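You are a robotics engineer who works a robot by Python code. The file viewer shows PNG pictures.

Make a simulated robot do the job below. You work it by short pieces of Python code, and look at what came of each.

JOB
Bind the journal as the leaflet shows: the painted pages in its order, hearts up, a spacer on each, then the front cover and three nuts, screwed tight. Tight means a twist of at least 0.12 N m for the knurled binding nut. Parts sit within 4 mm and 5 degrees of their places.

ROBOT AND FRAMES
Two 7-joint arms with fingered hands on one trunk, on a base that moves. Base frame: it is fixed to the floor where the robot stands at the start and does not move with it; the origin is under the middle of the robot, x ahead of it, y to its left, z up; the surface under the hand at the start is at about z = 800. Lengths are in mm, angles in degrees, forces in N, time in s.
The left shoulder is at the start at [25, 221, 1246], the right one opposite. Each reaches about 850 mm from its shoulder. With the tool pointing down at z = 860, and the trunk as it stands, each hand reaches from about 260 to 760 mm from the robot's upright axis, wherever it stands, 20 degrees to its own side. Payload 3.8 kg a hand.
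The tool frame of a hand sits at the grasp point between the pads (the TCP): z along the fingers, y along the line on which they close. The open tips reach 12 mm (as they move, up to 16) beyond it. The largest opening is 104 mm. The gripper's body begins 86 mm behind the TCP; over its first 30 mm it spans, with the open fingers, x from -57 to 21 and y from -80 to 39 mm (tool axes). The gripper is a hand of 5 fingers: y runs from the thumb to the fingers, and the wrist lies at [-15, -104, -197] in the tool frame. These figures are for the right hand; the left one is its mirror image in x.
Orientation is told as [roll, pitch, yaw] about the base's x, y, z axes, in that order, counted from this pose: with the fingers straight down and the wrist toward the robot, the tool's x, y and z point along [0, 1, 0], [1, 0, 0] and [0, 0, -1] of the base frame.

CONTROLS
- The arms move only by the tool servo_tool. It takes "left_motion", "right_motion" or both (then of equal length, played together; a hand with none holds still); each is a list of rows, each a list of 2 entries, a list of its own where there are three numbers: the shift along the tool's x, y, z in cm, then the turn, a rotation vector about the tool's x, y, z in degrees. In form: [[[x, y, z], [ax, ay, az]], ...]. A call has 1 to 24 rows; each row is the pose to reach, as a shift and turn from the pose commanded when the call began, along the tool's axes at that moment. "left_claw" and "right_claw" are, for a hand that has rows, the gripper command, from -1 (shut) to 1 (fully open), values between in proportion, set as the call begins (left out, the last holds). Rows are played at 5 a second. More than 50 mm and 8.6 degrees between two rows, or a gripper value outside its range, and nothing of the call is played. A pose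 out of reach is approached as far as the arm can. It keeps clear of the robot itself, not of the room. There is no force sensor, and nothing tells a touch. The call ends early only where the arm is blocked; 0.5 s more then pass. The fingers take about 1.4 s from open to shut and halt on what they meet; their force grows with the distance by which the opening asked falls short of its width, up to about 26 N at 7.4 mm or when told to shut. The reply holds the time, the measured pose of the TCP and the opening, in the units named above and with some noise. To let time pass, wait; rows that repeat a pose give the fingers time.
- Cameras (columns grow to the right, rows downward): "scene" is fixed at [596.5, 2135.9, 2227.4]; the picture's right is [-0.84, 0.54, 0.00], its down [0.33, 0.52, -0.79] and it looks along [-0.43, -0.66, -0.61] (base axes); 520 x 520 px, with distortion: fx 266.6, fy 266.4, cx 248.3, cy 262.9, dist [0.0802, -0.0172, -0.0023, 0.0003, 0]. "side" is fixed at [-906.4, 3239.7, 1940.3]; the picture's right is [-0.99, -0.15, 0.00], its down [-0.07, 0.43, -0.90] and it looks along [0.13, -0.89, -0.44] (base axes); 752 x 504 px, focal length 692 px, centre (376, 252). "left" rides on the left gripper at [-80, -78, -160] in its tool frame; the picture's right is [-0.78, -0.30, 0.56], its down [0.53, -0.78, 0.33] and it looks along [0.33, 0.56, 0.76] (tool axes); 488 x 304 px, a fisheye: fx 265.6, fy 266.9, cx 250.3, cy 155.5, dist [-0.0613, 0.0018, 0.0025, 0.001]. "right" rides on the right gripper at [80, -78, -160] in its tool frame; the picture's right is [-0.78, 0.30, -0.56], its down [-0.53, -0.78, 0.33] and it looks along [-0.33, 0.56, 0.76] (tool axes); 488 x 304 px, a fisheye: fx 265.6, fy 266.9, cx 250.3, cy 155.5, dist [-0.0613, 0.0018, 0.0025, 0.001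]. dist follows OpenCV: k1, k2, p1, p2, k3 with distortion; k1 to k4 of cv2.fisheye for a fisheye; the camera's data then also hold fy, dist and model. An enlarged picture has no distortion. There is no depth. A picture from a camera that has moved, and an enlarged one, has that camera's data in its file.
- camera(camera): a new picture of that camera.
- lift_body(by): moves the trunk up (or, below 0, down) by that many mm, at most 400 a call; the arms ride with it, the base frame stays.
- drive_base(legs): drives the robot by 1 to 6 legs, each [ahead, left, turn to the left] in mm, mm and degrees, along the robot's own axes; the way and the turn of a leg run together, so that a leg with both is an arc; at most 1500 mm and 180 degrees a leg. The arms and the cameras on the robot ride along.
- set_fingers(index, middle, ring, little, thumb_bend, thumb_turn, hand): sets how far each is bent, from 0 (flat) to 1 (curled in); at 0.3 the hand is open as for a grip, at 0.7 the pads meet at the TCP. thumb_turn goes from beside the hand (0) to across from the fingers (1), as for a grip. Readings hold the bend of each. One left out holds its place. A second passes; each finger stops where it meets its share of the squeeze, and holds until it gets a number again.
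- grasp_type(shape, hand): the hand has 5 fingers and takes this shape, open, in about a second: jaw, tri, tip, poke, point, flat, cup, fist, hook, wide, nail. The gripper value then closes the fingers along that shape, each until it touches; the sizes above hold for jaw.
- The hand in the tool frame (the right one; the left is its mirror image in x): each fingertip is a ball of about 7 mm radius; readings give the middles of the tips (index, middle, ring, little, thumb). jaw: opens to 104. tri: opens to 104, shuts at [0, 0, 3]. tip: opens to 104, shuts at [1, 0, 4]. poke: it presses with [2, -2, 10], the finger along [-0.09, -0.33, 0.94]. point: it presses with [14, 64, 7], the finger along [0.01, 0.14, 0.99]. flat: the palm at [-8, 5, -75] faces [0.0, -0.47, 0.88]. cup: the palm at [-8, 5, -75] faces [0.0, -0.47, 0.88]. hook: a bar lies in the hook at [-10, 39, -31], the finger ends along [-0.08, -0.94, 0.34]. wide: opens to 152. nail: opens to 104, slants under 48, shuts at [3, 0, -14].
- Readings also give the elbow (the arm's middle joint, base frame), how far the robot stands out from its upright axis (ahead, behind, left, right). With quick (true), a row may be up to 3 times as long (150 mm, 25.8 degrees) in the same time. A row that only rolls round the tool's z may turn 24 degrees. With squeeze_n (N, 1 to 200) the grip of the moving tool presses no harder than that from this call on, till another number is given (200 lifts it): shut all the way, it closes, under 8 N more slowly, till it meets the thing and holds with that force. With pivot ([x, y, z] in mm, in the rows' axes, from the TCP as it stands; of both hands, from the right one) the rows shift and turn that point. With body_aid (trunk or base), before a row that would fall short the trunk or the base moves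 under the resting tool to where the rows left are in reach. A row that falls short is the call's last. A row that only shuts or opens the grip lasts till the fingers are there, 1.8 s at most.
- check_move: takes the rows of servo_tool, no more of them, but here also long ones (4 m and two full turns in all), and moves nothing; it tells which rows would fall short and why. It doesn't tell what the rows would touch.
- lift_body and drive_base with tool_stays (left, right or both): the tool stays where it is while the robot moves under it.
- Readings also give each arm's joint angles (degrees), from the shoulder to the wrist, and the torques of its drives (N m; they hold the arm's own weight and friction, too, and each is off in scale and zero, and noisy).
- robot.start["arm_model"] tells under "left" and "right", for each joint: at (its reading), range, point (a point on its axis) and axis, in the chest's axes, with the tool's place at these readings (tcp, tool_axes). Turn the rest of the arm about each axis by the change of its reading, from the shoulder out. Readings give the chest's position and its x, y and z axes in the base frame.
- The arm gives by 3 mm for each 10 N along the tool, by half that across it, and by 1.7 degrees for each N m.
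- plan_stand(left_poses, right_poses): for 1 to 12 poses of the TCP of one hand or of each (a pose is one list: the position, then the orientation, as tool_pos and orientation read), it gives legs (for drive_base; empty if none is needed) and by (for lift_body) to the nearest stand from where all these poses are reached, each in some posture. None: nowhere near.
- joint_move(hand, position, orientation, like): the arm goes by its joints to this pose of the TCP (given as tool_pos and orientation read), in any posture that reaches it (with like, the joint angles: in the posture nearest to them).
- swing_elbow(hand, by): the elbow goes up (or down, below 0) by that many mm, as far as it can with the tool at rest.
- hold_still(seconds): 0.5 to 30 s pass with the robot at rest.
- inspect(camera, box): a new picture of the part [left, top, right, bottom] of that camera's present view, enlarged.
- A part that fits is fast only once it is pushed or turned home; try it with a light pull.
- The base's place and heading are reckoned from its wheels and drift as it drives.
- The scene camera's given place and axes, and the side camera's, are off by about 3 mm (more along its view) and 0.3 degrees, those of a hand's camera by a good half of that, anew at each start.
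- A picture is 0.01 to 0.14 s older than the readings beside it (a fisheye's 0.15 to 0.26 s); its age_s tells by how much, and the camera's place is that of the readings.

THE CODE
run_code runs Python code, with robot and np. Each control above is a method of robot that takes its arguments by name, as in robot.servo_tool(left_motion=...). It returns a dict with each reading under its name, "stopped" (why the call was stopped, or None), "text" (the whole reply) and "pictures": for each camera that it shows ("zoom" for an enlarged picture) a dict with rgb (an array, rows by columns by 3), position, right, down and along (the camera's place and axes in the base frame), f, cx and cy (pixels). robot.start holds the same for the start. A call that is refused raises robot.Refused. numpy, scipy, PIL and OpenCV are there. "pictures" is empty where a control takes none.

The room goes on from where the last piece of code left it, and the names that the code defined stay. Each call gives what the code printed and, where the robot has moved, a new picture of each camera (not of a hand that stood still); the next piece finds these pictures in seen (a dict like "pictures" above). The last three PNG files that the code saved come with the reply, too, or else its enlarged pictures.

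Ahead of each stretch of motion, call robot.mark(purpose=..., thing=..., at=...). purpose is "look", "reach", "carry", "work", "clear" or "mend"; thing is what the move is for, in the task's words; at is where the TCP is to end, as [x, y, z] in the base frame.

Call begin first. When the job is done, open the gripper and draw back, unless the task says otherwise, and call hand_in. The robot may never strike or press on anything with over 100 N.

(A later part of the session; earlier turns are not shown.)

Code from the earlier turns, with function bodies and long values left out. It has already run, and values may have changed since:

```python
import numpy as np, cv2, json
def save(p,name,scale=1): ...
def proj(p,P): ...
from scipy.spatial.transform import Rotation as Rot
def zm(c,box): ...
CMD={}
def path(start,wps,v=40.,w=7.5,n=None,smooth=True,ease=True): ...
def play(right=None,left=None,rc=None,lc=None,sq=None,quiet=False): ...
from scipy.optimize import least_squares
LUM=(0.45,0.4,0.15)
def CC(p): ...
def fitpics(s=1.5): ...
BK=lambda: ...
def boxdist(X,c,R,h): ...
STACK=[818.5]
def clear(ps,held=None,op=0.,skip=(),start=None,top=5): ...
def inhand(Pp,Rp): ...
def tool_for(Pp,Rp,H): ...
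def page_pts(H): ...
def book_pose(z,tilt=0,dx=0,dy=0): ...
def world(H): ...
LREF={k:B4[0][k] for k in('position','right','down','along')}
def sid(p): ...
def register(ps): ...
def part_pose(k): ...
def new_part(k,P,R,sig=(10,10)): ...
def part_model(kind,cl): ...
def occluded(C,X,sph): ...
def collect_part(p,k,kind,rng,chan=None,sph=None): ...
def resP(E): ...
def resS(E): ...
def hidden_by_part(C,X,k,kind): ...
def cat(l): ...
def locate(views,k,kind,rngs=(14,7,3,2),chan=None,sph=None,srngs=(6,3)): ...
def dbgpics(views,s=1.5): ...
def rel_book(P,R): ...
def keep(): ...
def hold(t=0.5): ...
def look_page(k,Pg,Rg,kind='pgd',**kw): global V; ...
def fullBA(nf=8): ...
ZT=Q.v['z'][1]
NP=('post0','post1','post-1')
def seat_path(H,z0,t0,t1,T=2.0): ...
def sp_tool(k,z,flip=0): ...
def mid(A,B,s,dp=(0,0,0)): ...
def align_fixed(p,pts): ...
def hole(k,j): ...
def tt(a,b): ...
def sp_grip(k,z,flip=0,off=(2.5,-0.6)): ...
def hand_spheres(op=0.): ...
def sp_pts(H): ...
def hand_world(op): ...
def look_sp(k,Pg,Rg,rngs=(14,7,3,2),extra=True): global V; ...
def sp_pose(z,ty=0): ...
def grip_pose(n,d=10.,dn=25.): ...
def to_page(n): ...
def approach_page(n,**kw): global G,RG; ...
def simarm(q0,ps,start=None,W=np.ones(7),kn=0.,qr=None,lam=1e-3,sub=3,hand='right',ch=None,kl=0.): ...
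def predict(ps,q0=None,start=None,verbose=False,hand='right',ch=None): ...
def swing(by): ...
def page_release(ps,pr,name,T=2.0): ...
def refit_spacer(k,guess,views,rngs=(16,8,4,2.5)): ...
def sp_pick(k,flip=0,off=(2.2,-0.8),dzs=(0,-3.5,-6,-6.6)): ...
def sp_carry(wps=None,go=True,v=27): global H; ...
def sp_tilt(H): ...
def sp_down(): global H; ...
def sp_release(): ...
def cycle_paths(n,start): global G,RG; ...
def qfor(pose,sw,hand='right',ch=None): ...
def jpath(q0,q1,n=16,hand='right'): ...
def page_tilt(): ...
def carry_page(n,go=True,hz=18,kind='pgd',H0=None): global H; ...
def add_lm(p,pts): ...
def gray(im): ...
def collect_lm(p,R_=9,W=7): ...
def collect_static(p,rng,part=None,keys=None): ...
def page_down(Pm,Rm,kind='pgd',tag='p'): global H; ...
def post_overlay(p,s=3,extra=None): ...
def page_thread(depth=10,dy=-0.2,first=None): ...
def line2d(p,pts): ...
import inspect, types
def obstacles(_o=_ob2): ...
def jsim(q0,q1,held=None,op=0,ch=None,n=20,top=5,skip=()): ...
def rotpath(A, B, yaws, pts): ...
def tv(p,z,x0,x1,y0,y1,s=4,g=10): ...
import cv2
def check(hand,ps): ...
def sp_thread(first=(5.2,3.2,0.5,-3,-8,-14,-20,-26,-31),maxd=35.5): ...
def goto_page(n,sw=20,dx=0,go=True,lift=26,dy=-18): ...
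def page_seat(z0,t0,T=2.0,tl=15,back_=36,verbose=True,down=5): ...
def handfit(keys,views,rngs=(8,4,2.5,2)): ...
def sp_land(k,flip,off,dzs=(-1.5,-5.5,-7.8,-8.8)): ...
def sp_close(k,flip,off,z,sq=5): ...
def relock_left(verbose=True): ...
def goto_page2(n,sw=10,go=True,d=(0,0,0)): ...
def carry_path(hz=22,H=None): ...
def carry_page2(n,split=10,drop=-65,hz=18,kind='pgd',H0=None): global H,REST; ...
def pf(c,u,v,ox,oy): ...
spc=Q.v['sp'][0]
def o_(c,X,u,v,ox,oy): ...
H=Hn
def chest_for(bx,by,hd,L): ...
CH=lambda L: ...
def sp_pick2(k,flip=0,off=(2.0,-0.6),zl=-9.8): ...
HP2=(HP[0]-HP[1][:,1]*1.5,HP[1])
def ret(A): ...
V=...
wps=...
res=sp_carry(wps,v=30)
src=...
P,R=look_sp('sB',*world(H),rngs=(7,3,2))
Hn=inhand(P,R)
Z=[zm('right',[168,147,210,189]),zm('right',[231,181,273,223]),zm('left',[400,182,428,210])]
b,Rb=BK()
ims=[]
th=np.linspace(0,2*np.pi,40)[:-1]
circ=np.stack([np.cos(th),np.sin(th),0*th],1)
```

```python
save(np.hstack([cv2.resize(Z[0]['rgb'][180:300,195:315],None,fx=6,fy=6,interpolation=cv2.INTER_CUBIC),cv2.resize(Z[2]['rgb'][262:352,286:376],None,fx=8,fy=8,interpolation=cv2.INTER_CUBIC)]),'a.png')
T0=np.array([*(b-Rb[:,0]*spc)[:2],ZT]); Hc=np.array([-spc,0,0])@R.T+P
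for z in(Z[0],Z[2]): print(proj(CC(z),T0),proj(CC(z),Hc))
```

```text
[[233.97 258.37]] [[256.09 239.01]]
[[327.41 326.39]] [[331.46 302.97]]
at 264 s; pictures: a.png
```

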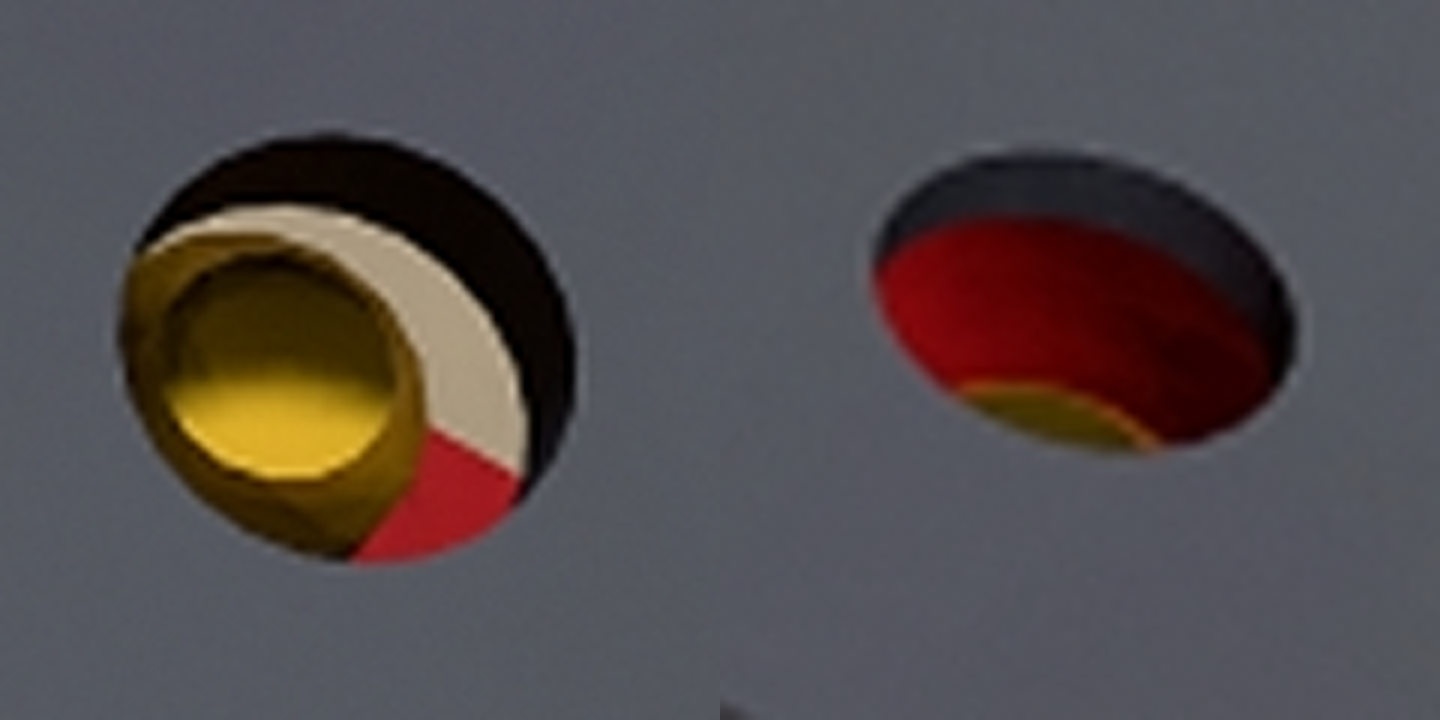

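```python
def diff3(cams,T0,duv):
    f=lambda d:np.concatenate([(proj(c,T0+Rb@d)-proj(c,T0))[0]-np.array(x) for c,x in zip(cams,duv)])
    o=least_squares(f,np.zeros(3)); print('offset',o.x,'res',o.fun); return o.x
d3=diff3([CC(Z[0]),CC(Z[2])],T0,[(11.1,-3.3),(4.8,-21.7)])
print(rel_book(P,R))
```

```text
offset [ 0.44 -1.53  4.97] res [0.54 0.22 0.73 0.46]
holes - post tops [[0.39, -0.57, 7.13], [0.37, -0.46, 8.65], [0.34, -0.34, 10.17]] rot [-1.75 -1.75  0.1 ]
[[ 0.39 -0.57  7.13]
 [ 0.37 -0.46  8.65]
 [ 0.34 -0.34 10.17]]
at 264 s; pictures: none, as the robot has not moved
```

```python
Pc=P+Rb@np.array([0.05,-0.9,-2.0]); H=inhand(Pc,R); print(H[0])
sp_thread(first=(6.0,4.0,1.5,-2,-6,-11),maxd=29)
```

```text
[-1.97 -0.35 -8.86]
t=265.7 stopped=None
 right: pos [625.1, 135.3, 841.7] rpy [5.7, -2.1, 94.5] open 20.1 q [18.6, 59.7, -22.7, 116.7, 87.3, -66.7, -37.7] el [481.1, -242.3, 1016.2] wall 144
   err [ 0.09  0.29 -0.66] rot [-0.08  0.02 -0.1 ] tq [8.85, 6.51, 5.63, 5.05, 0.6, 0.61, -0.11]
 chest [193.1, 138.8, 1170.4]
[[2.1, 16.4, -13.2], [-9.3, -3.4, -57.2], [-25.0, -6.3, -64.2], [-37.2, -6.2, -69.5], [1.8, -19.1, -16.0]] 20.1 zend -15.871077040692853
at 266 s; pictures: scene, right, side, b.png
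```

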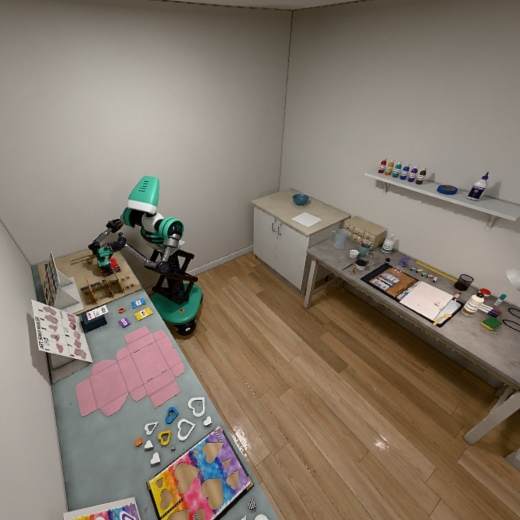

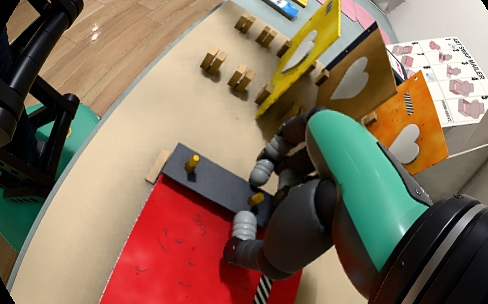

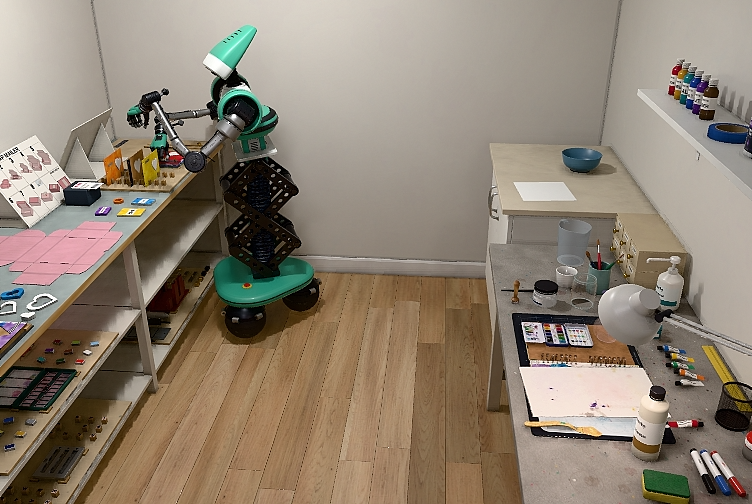

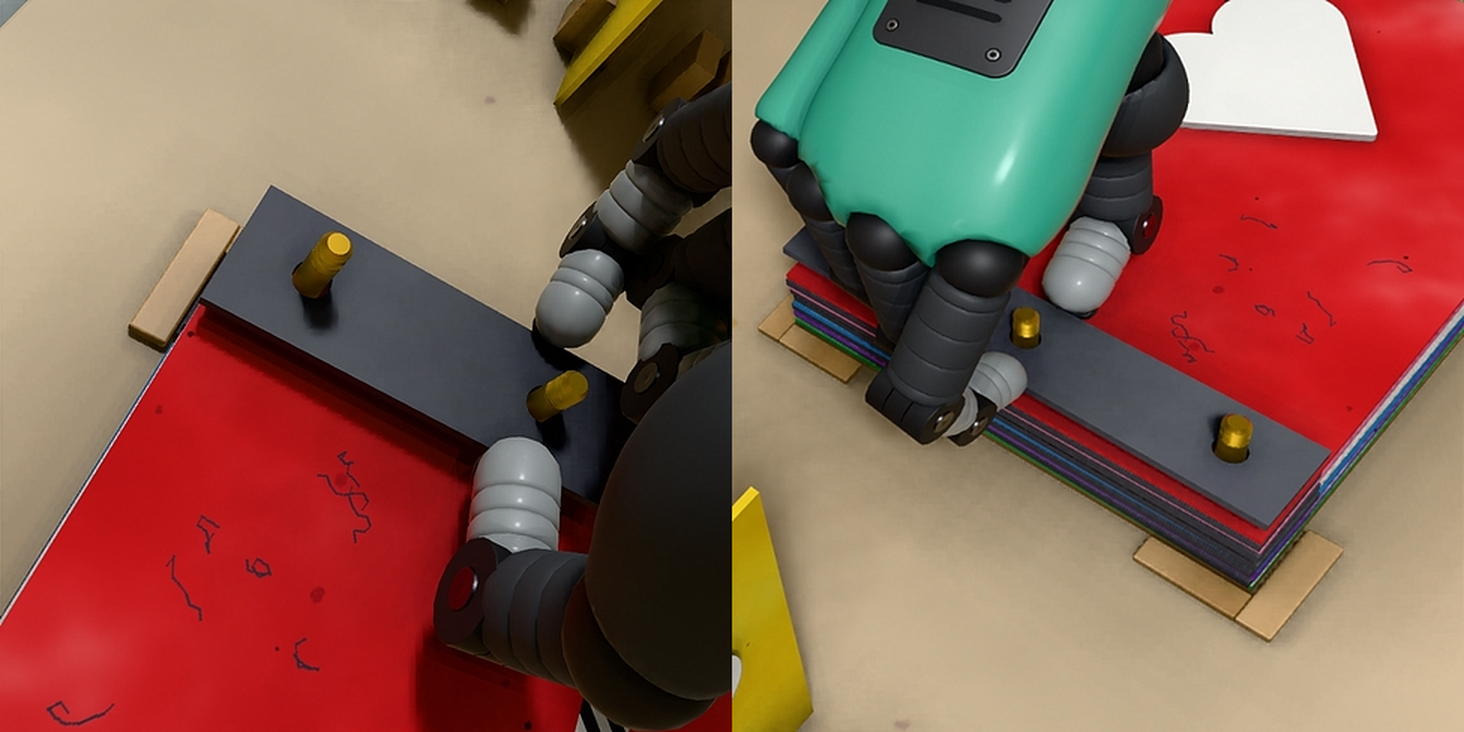

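```python
sp_release(); STACK[0]+=0.2
if goto_page('orange',sw=19,dy=-20,lift=30): approach_page('orange',d=11.2)
pr=carry_path(20,HP2); o=predict(pr)
```

```text
5
clear: hand-post0 4@0.2, hand-post1 15@0.2, hand-board 35@0.2, hand-post-1 40@0.2, hand-yellow 49@0.2
predict: margin 23 (joint 4, row 5) wall 125 elbow z min 1020 max step 3 end [ 18  66 -15 121  95 -70 -36] [ 483 -261 1048]
clear: hand-cover 32@5.8, hand-easel 36@16.0, hand-post0 39@0.2, hand-orange 47@11.0, hand-post1 53@3.2
joint path z [897, 907, 918, 930, 941, 949, 955, 956, 951]
predict: margin 10 (joint 6, row 36) wall 126 elbow z min 884 max step 8 end [  -8   50   27  104   82 -105   92] [ 404 -264  989]
t=270.5 stopped=None
 right: pos [792.8, 186.0, 952.4] rpy [69.9, -5.8, 3.9] open 35.1 q [7.9, 42.1, -3.8, 107.9, 73.3, -27.5, 42.7] el [435.4, -207.0, 947.4] wall 182
   err [-0.84  0.42  0.7 ] rot [-0.11  0.19  0.19] tq [9.93, 6.33, 4.99, 6.92, 0.29, 0.99, -0.09]
 chest [192.3, 137.6, 1170.5]
check 11 every row is in reach
t=274.1 stopped=None
 right: pos [787.8, 264.9, 919.0] rpy [69.7, -6.0, 3.9] open 9.6 q [15.5, 29.7, -13.0, 102.0, 56.3, -27.0, 48.0] el [441.7, -141.0, 916.7] wall 247
   err [-0.72  0.29 -0.7 ] rot [-0.3  -0.02  0.17] tq [11.0, 3.55, 3.56, 7.99, 0.18, 1.05, -0.03]
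 chest [192.3, 137.7, 1170.6]
[[5.6, 12.1, 4.7], [-11.2, 11.8, 4.1], [-28.5, 13.2, 0.3], [-41.8, 15.0, -12.6], [-0.5, -12.8, 3.8]]
predict: margin 33 (joint 4, row 6) wall 90 elbow z min 916 max step 8 end [-21  64  22  97 115 -81  80] [ 407 -300 1048]
at 274 s; pictures: scene, right, side, a.png
```

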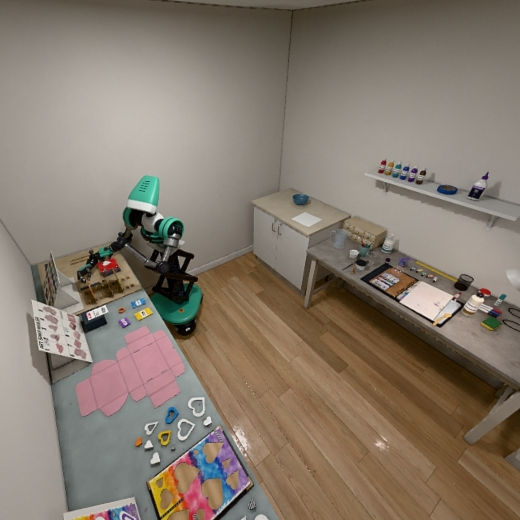

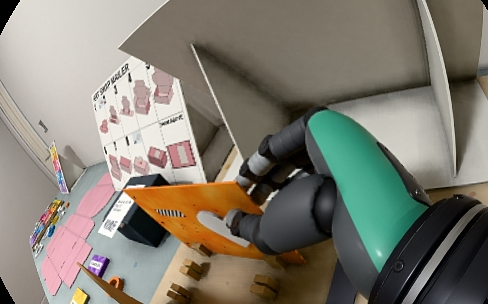

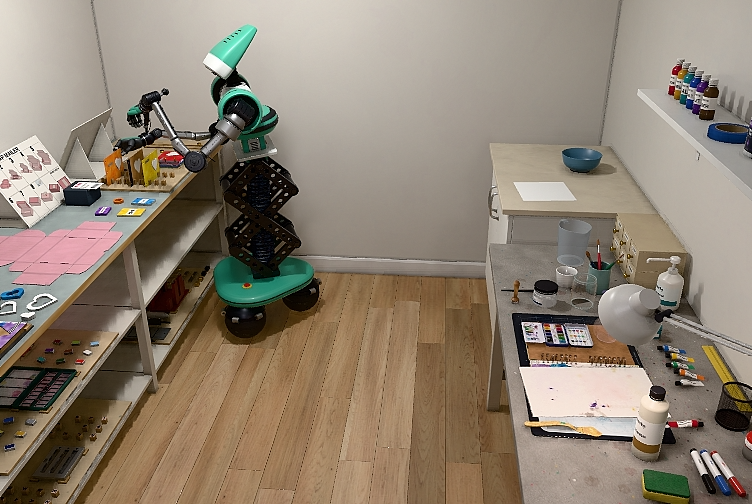

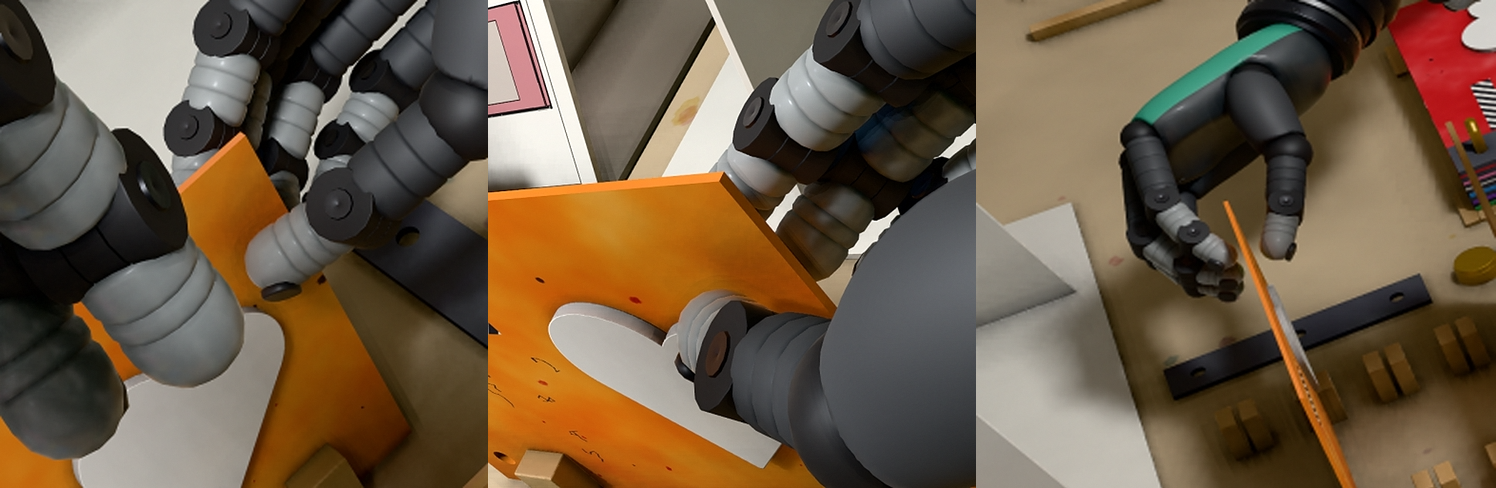

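```python
res=carry_page2('orange',H0=HP2,split=9,drop=-32,hz=20)
if res: Pm,Rm=res
```

```text
clear: hand-stack 16@18.0, part-post-1 19@18.0, part-post0 19@18.0, part-post1 19@18.0, part-blocks 31@0.2, hand-board 34@18.0, part-spine 37@18.0
predict: margin 33 (joint 4, row 6) wall 149 elbow z min 916 max step 8 end [ -4  45  19 109  95 -40  27] [ 405 -242  964]
check 9 every row is in reach
[[3.7, 5.9, 4.3], [-11.0, 5.0, 3.3], [-28.4, 3.8, 0.8], [-42.6, 2.6, -13.1], [0.0, -6.1, 1.3]]
t=277.3 stopped=None
 right: pos [802.1, 74.2, 994.1] rpy [69.6, -6.1, 3.7] open 0.0 q [-3.6, 45.0, 19.2, 108.6, 94.5, -39.8, 27.3] el [407.3, -238.7, 963.7] wall 152
   err [1.   0.16 0.49] rot [-0.39 -0.13 -0.04] tq [7.86, 9.11, 4.61, 6.28, 0.72, 0.72, -0.08]
 chest [192.3, 137.5, 1170.6]
predict: margin 33 (joint 6, row 13) wall 90 elbow z min 972 max step 8 end [-21  64  22  97 115 -82  80] [ 407 -301 1047]
t=278.1 stopped=None
 right: pos [800.8, 75.3, 994.0] rpy [69.6, -6.0, 3.7] open 0.0 q [0.8, 36.2, 22.1, 108.7, 87.3, -48.2, 27.6] el [399.0, -210.6, 934.6] wall 180
   err [-0.3   1.26  0.39] rot [-0.4  -0.03 -0.04] tq [8.2, 8.9, 4.24, 7.25, 0.66, 0.76, -0.04]
 chest [192.6, 138.0, 1170.1]
predict: margin 25 (joint 6, row 13) wall 112 elbow z min 941 max step 8 end [-14  54  24  97 106 -90  83] [ 399 -279 1005]
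check 13 every row is in reach
t=281.2 stopped=None
 right: pos [677.9, -18.0, 889.1] rpy [61.0, 80.7, -6.8] open 0.0 q [-13.1, 53.7, 23.7, 96.9, 105.3, -90.7, 82.9] el [397.7, -277.6, 1005.1] wall 113
   err [ 1.08 -0.43 -1.35] rot [ 0.   -0.    0.09] tq [5.78, 11.01, 5.29, 5.17, 1.04, -0.08, -0.08]
 chest [192.4, 137.5, 1170.2]
[[6.0, 5.7, 3.5], [-12.0, 3.6, 3.1], [-27.1, 0.3, 0.5], [-42.6, 2.6, -13.1], [0.2, -4.7, 2.5]]
inliers part [('l', 116, 134), ('l', 178, 193), ('r', 37, 50), ('r', 122, 167)] static [('l', 'W', 60), ('l', 'S8', 59), ('l', 'W', 108), ('r', 'S1', 78), ('r', 'S1', 22)]
  ('L', 48) [-0.39 -0.1  -0.34 -0.01 -0.    0.05]
  ('R', 48) [ 0.43  0.74  1.17  0.07  0.01 -0.06]
holes - post tops [[1.55, -0.16, 28.28], [1.45, -0.26, 25.12], [1.35, -0.36, 21.96]] rot [-0.51  3.64 -0.1 ]
at 282 s; pictures: scene, right, side, a.png
```

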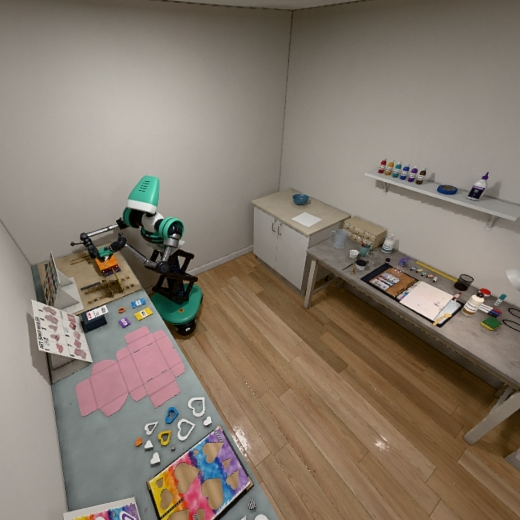

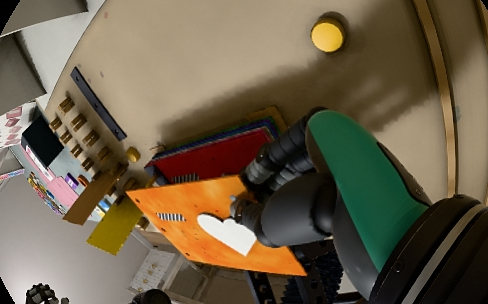

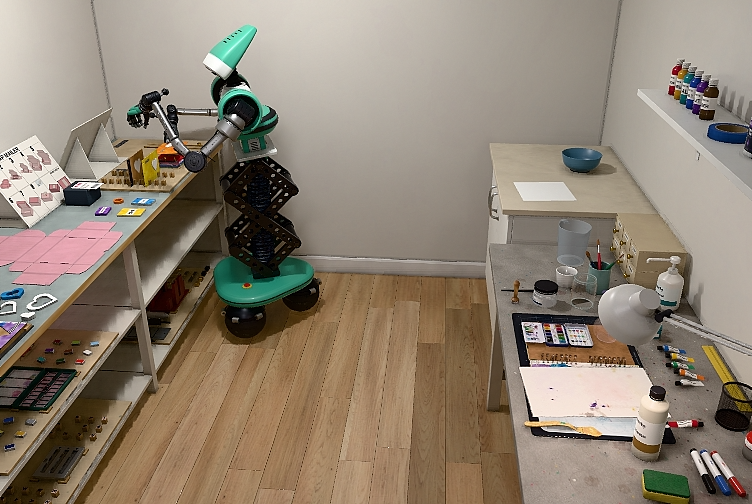

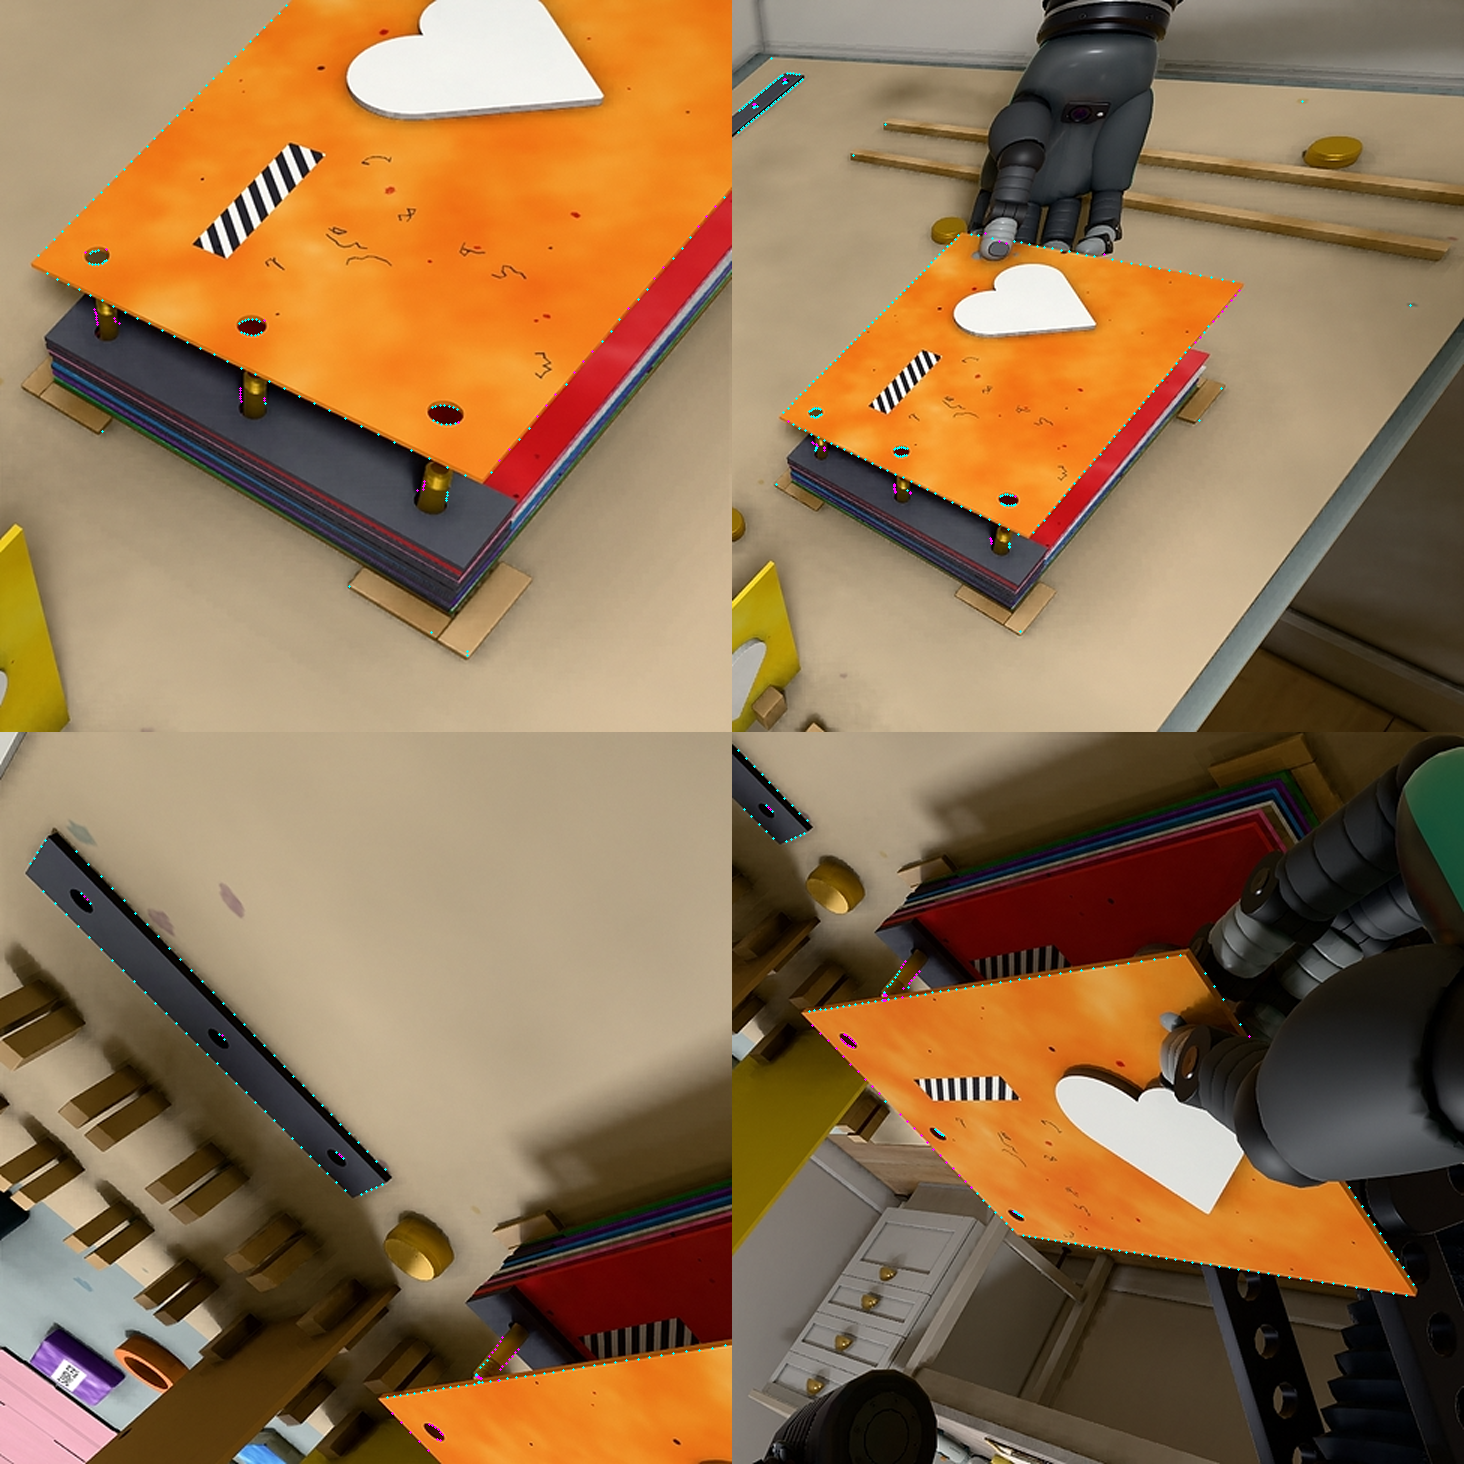

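```python
Hn=inhand(Pm,Rm); print(page_tilt())
c=clear([tool_for(*book_pose(ZT+5.5,page_tilt()),Hn),tool_for(*book_pose(ZT-7,page_tilt()+1.06),Hn)],skip=NP); predict([tool_for(*book_pose(ZT+5.5,page_tilt()),Hn)])
if c>3:
    Pm,Rm=page_down(Pm,Rm); save(np.hstack([V[0]['rgb'],V[3]['rgb']]),'a.png',1.4)
```

```text
6.263518980136367
clear: hand-stack 8@2.0, hand-board 28@2.0, hand-N2 40@2.0, hand-rails 59@2.0, hand-wall 103@0.2
predict: margin 26 (joint 6, row 1) wall 107 elbow z min 1010 max step 5 end [-16  55  26 102 101 -89  85] [ 395 -284 1010]
t=282.7 stopped=None
 right: pos [676.2, -17.7, 887.4] rpy [41.0, 75.2, -26.0] open 0.0 q [-15.6, 55.1, 25.6, 101.6, 100.6, -88.8, 84.6] el [398.1, -284.7, 1010.5] wall 106
   err [ 0.58 -1.25 -0.97] rot [-0.02 -0.02  0.18] tq [5.34, 10.9, 5.06, 4.11, 1.04, 0.0, -0.03]
 chest [192.3, 137.6, 1170.2]
[[6.0, 5.7, 3.5], [-12.0, 3.6, 3.1], [-27.1, 0.3, 0.5], [-42.6, 2.6, -13.1], [0.2, -4.7, 2.5]]
inliers part [('l', 121, 132), ('l', 183, 187), ('r', 46, 50), ('r', 159, 168)] static [('l', 'W', 60), ('l', 'S8', 59), ('l', 'W', 120), ('r', 'S1', 69)]
  ('L', 49) [ 0.15  0.07 -0.06 -0.   -0.   -0.02]
  ('R', 49) [-0.57  0.45  1.94  0.04  0.07  0.03]
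holes - post tops [[-1.53, -1.18, 3.97], [-1.53, -0.69, 3.66], [-1.53, -0.19, 3.36]] rot [-6.72  0.32  0.59]
at 283 s; pictures: scene, right, side, a.png
```

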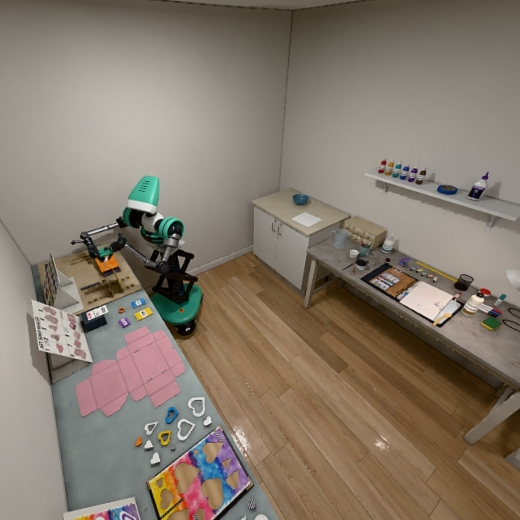

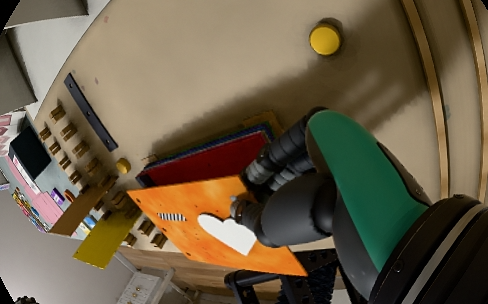

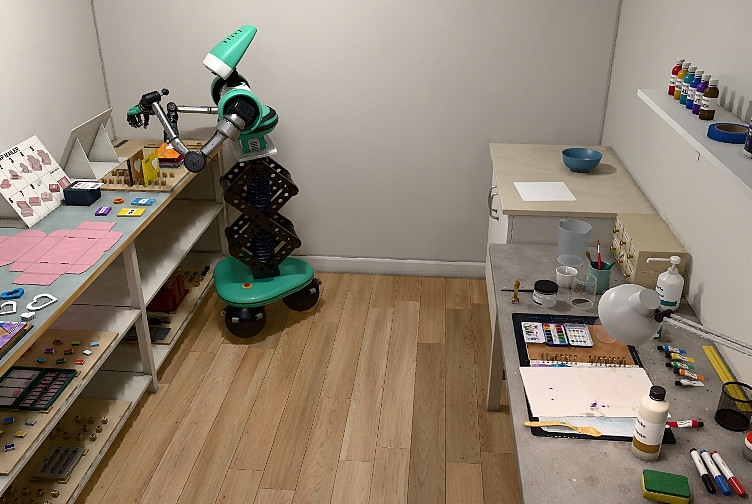

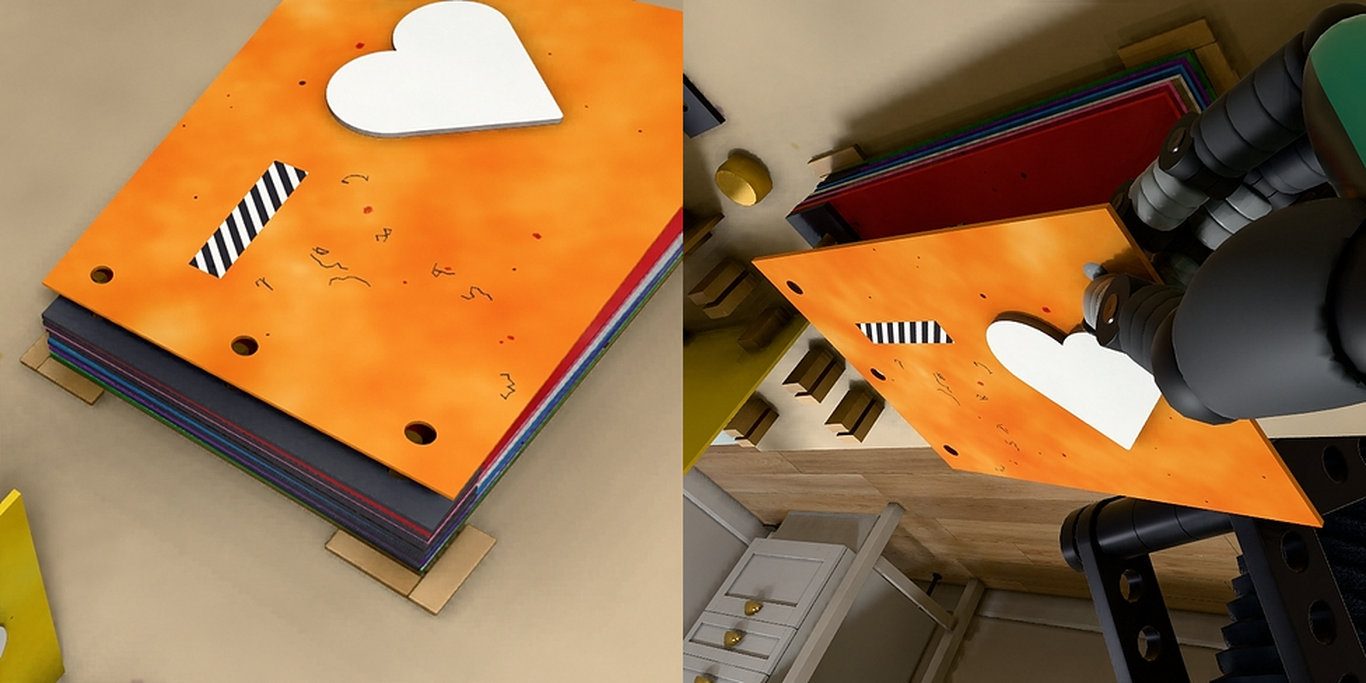

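```python
tt_=page_thread(depth=7,first=4.4); ps,pr=page_seat(ZT-7,tt_,tl=2,back_=35)
```

```text
t=284.8 stopped=None
 right: pos [675.8, -16.8, 879.5] rpy [40.9, 74.7, -27.0] open 0.0 q [-16.3, 54.2, 25.4, 101.9, 99.4, -87.4, 84.5] el [393.2, -280.0, 1006.9] wall 111
   err [ 0.3  -0.65 -0.07] rot [ 0.32 -0.07 -0.15] tq [5.74, 9.86, 5.32, 4.67, 0.8, 0.22, -0.14]
 chest [192.4, 137.6, 1170.2]
[[6.4, 6.3, 4.2], [-11.4, 4.0, 3.6], [-27.1, 0.3, 0.5], [-42.6, 2.6, -13.1], [0.1, -6.8, 2.1]]
tilt 10.781634081739503 z 882.9588419716965
clear: part-spine 2@2.0, part-stack 5@2.0, hand-stack 9@0.2, hand-board 29@0.2, part-board 36@2.0
clear: hand-stack 5@1.0, hand-board 27@6.0, hand-N2 38@6.0, hand-rails 40@6.0, hand-wall 96@6.0
predict: margin 25 (joint 6, row 8) wall 100 elbow z min 1012 max step 2 end [-19  56  29 101  97 -90  84] [ 390 -291 1020]
at 285 s; pictures: scene, right, side, b.png
```

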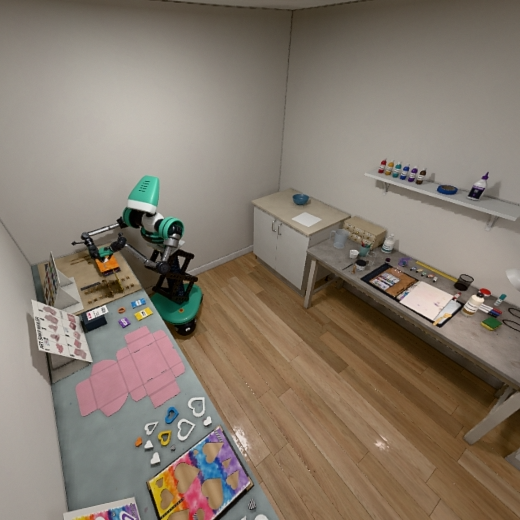

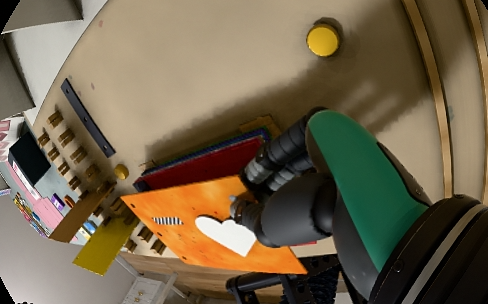

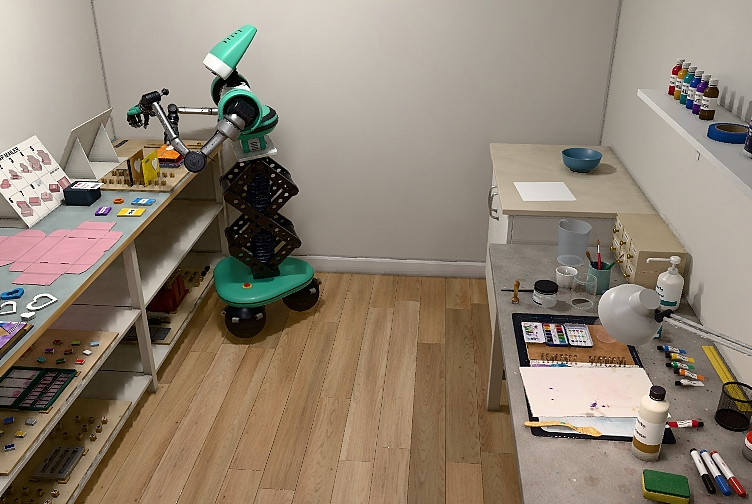

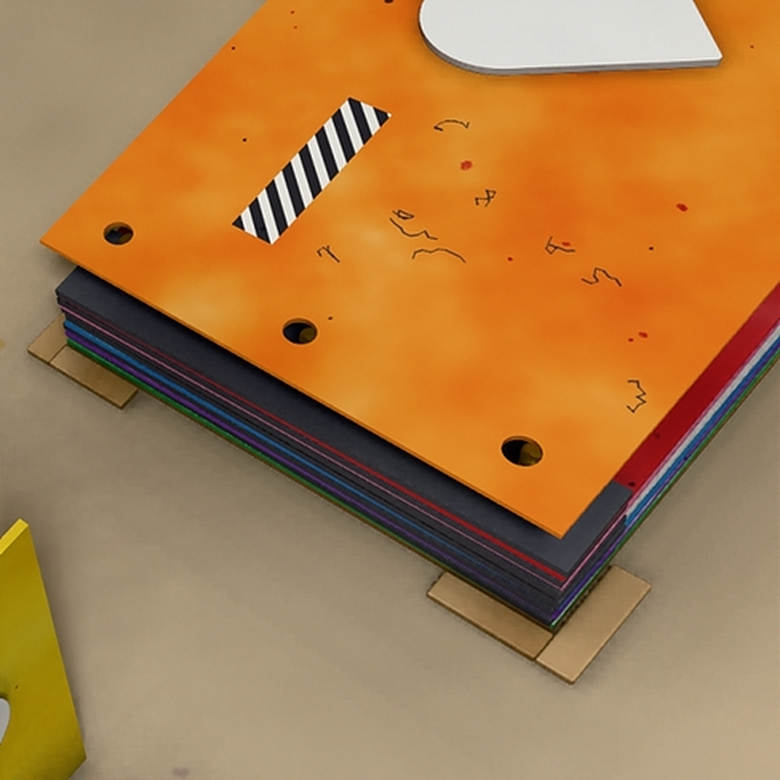

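```python
Pg,Rg=book_pose(ZT+2,3.8,2.3,0)
P1,R1=look_page('pC',Pg,Rg,rngs=(10,5,3,2)); H1=inhand(P1,R1); print(H1[0]-H[0],Rot.from_matrix(H[1].T@H1[1]).as_rotvec(degrees=True)); save(dbgpics(V),'a.png')
```

```text
inliers part [('l', 136, 146), ('l', 180, 188), ('r', 44, 46), ('r', 150, 165)] static [('l', 'W', 60), ('l', 'S8', 59), ('l', 'W', 108), ('r', 'S1', 68), ('r', 'S1', 9)]
  ('L', 50) [-0.    0.06  0.04 -0.01  0.01  0.  ]
  ('R', 50) [-0.73  0.34  1.95  0.06  0.05  0.04]
holes - post tops [[2.15, 2.75, 2.46], [2.14, 2.12, 3.44], [2.12, 1.49, 4.42]] rot [-3.56 -1.1  -0.76]
[ 4.52 -9.91 -0.6 ] [ 3.77 -1.05 -0.83]
at 285 s; pictures: a.png
```

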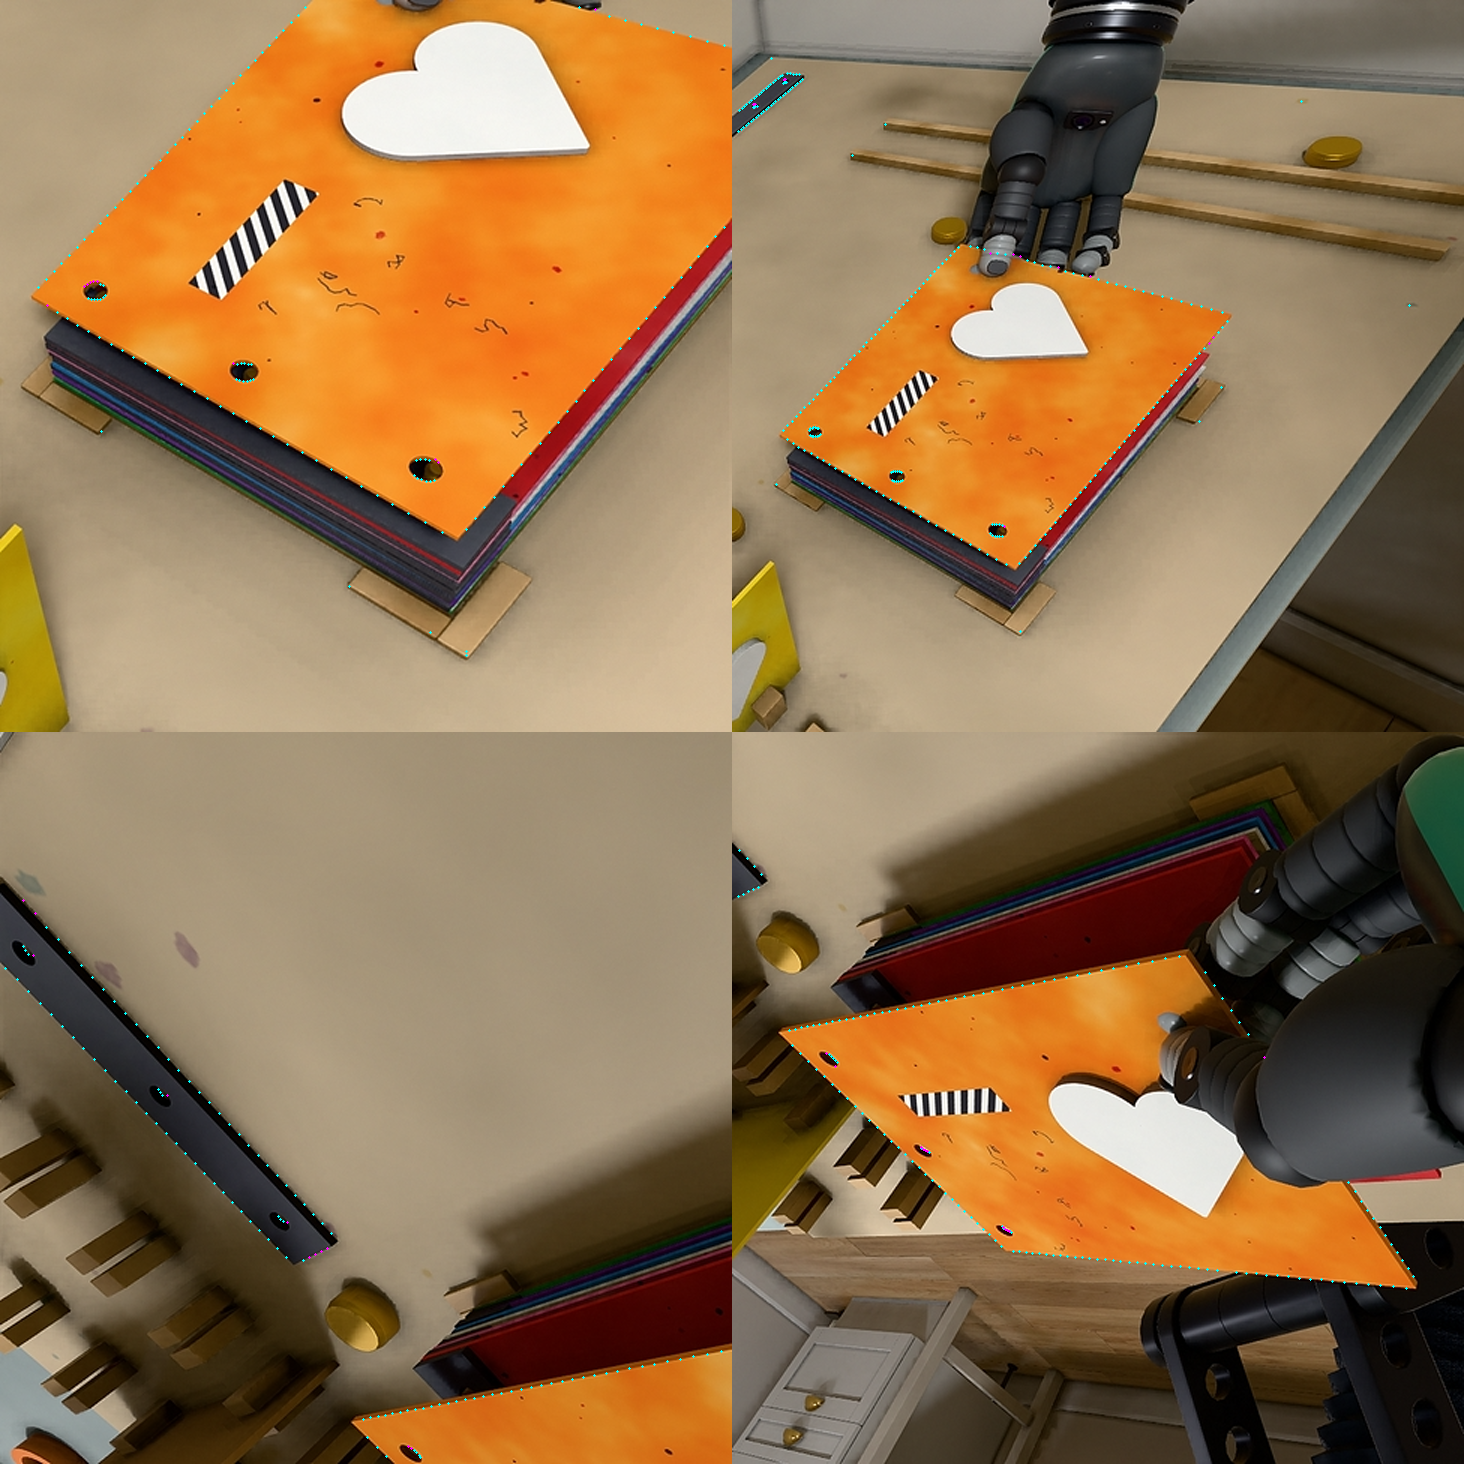

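```python
robot.mark(purpose='mend',thing='orange page',at=[675,-18,886])
H=H1; tg=tool_for(*book_pose(ZT+8.5,page_tilt()-0.8),H); pr=path(CMD['right'],[(CMD['right'][0]+[0,0,4.5],CMD['right'][1]),tg],n=3,ease=False)
r=play(right=pr); r=hold(); print(r['right_fingertips'])
Pm,Rm=look_page('pB',*world(H),rngs=(16,8,4,2)); Hn=inhand(Pm,Rm); print(Hn[0]-H[0]); H=Hn; save(np.hstack([V[0]['rgb'],V[3]['rgb']]),'a.png',1.4)
```

```text
t=285.7 stopped=None
 right: pos [675.6, -16.6, 888.1] rpy [31.4, 74.6, -35.4] open 0.0 q [-15.9, 56.3, 25.6, 102.6, 99.6, -89.1, 87.0] el [397.1, -283.2, 1016.7] wall 108
   err [ 0.02  0.83 -0.95] rot [ 0.09  0.13 -0.1 ] tq [4.8, 10.71, 5.66, 5.0, 0.84, 0.2, -0.01]
 chest [192.5, 137.6, 1170.2]
[[6.4, 6.3, 4.2], [-11.4, 4.0, 3.6], [-27.1, 0.3, 0.5], [-42.6, 2.6, -13.1], [0.1, -6.8, 2.1]]
inliers part [('l', 109, 127), ('l', 164, 179), ('r', 46, 53), ('r', 151, 166)] static [('l', 'W', 60), ('l', 'S8', 59), ('l', 'W', 108), ('r', 'S1', 61)]
  ('L', 51) [-0.03  0.1   0.08 -0.    0.   -0.  ]
  ('R', 51) [0.06 0.65 1.28 0.04 0.02 0.01]
holes - post tops [[1.06, -0.24, -2.37], [1.03, -0.56, -0.92], [1.01, -0.89, 0.54]] rot [-8.28 -1.65 -0.5 ]
[-0.55  9.38  1.31]
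at 286 s; pictures: scene, right, side, a.png
```

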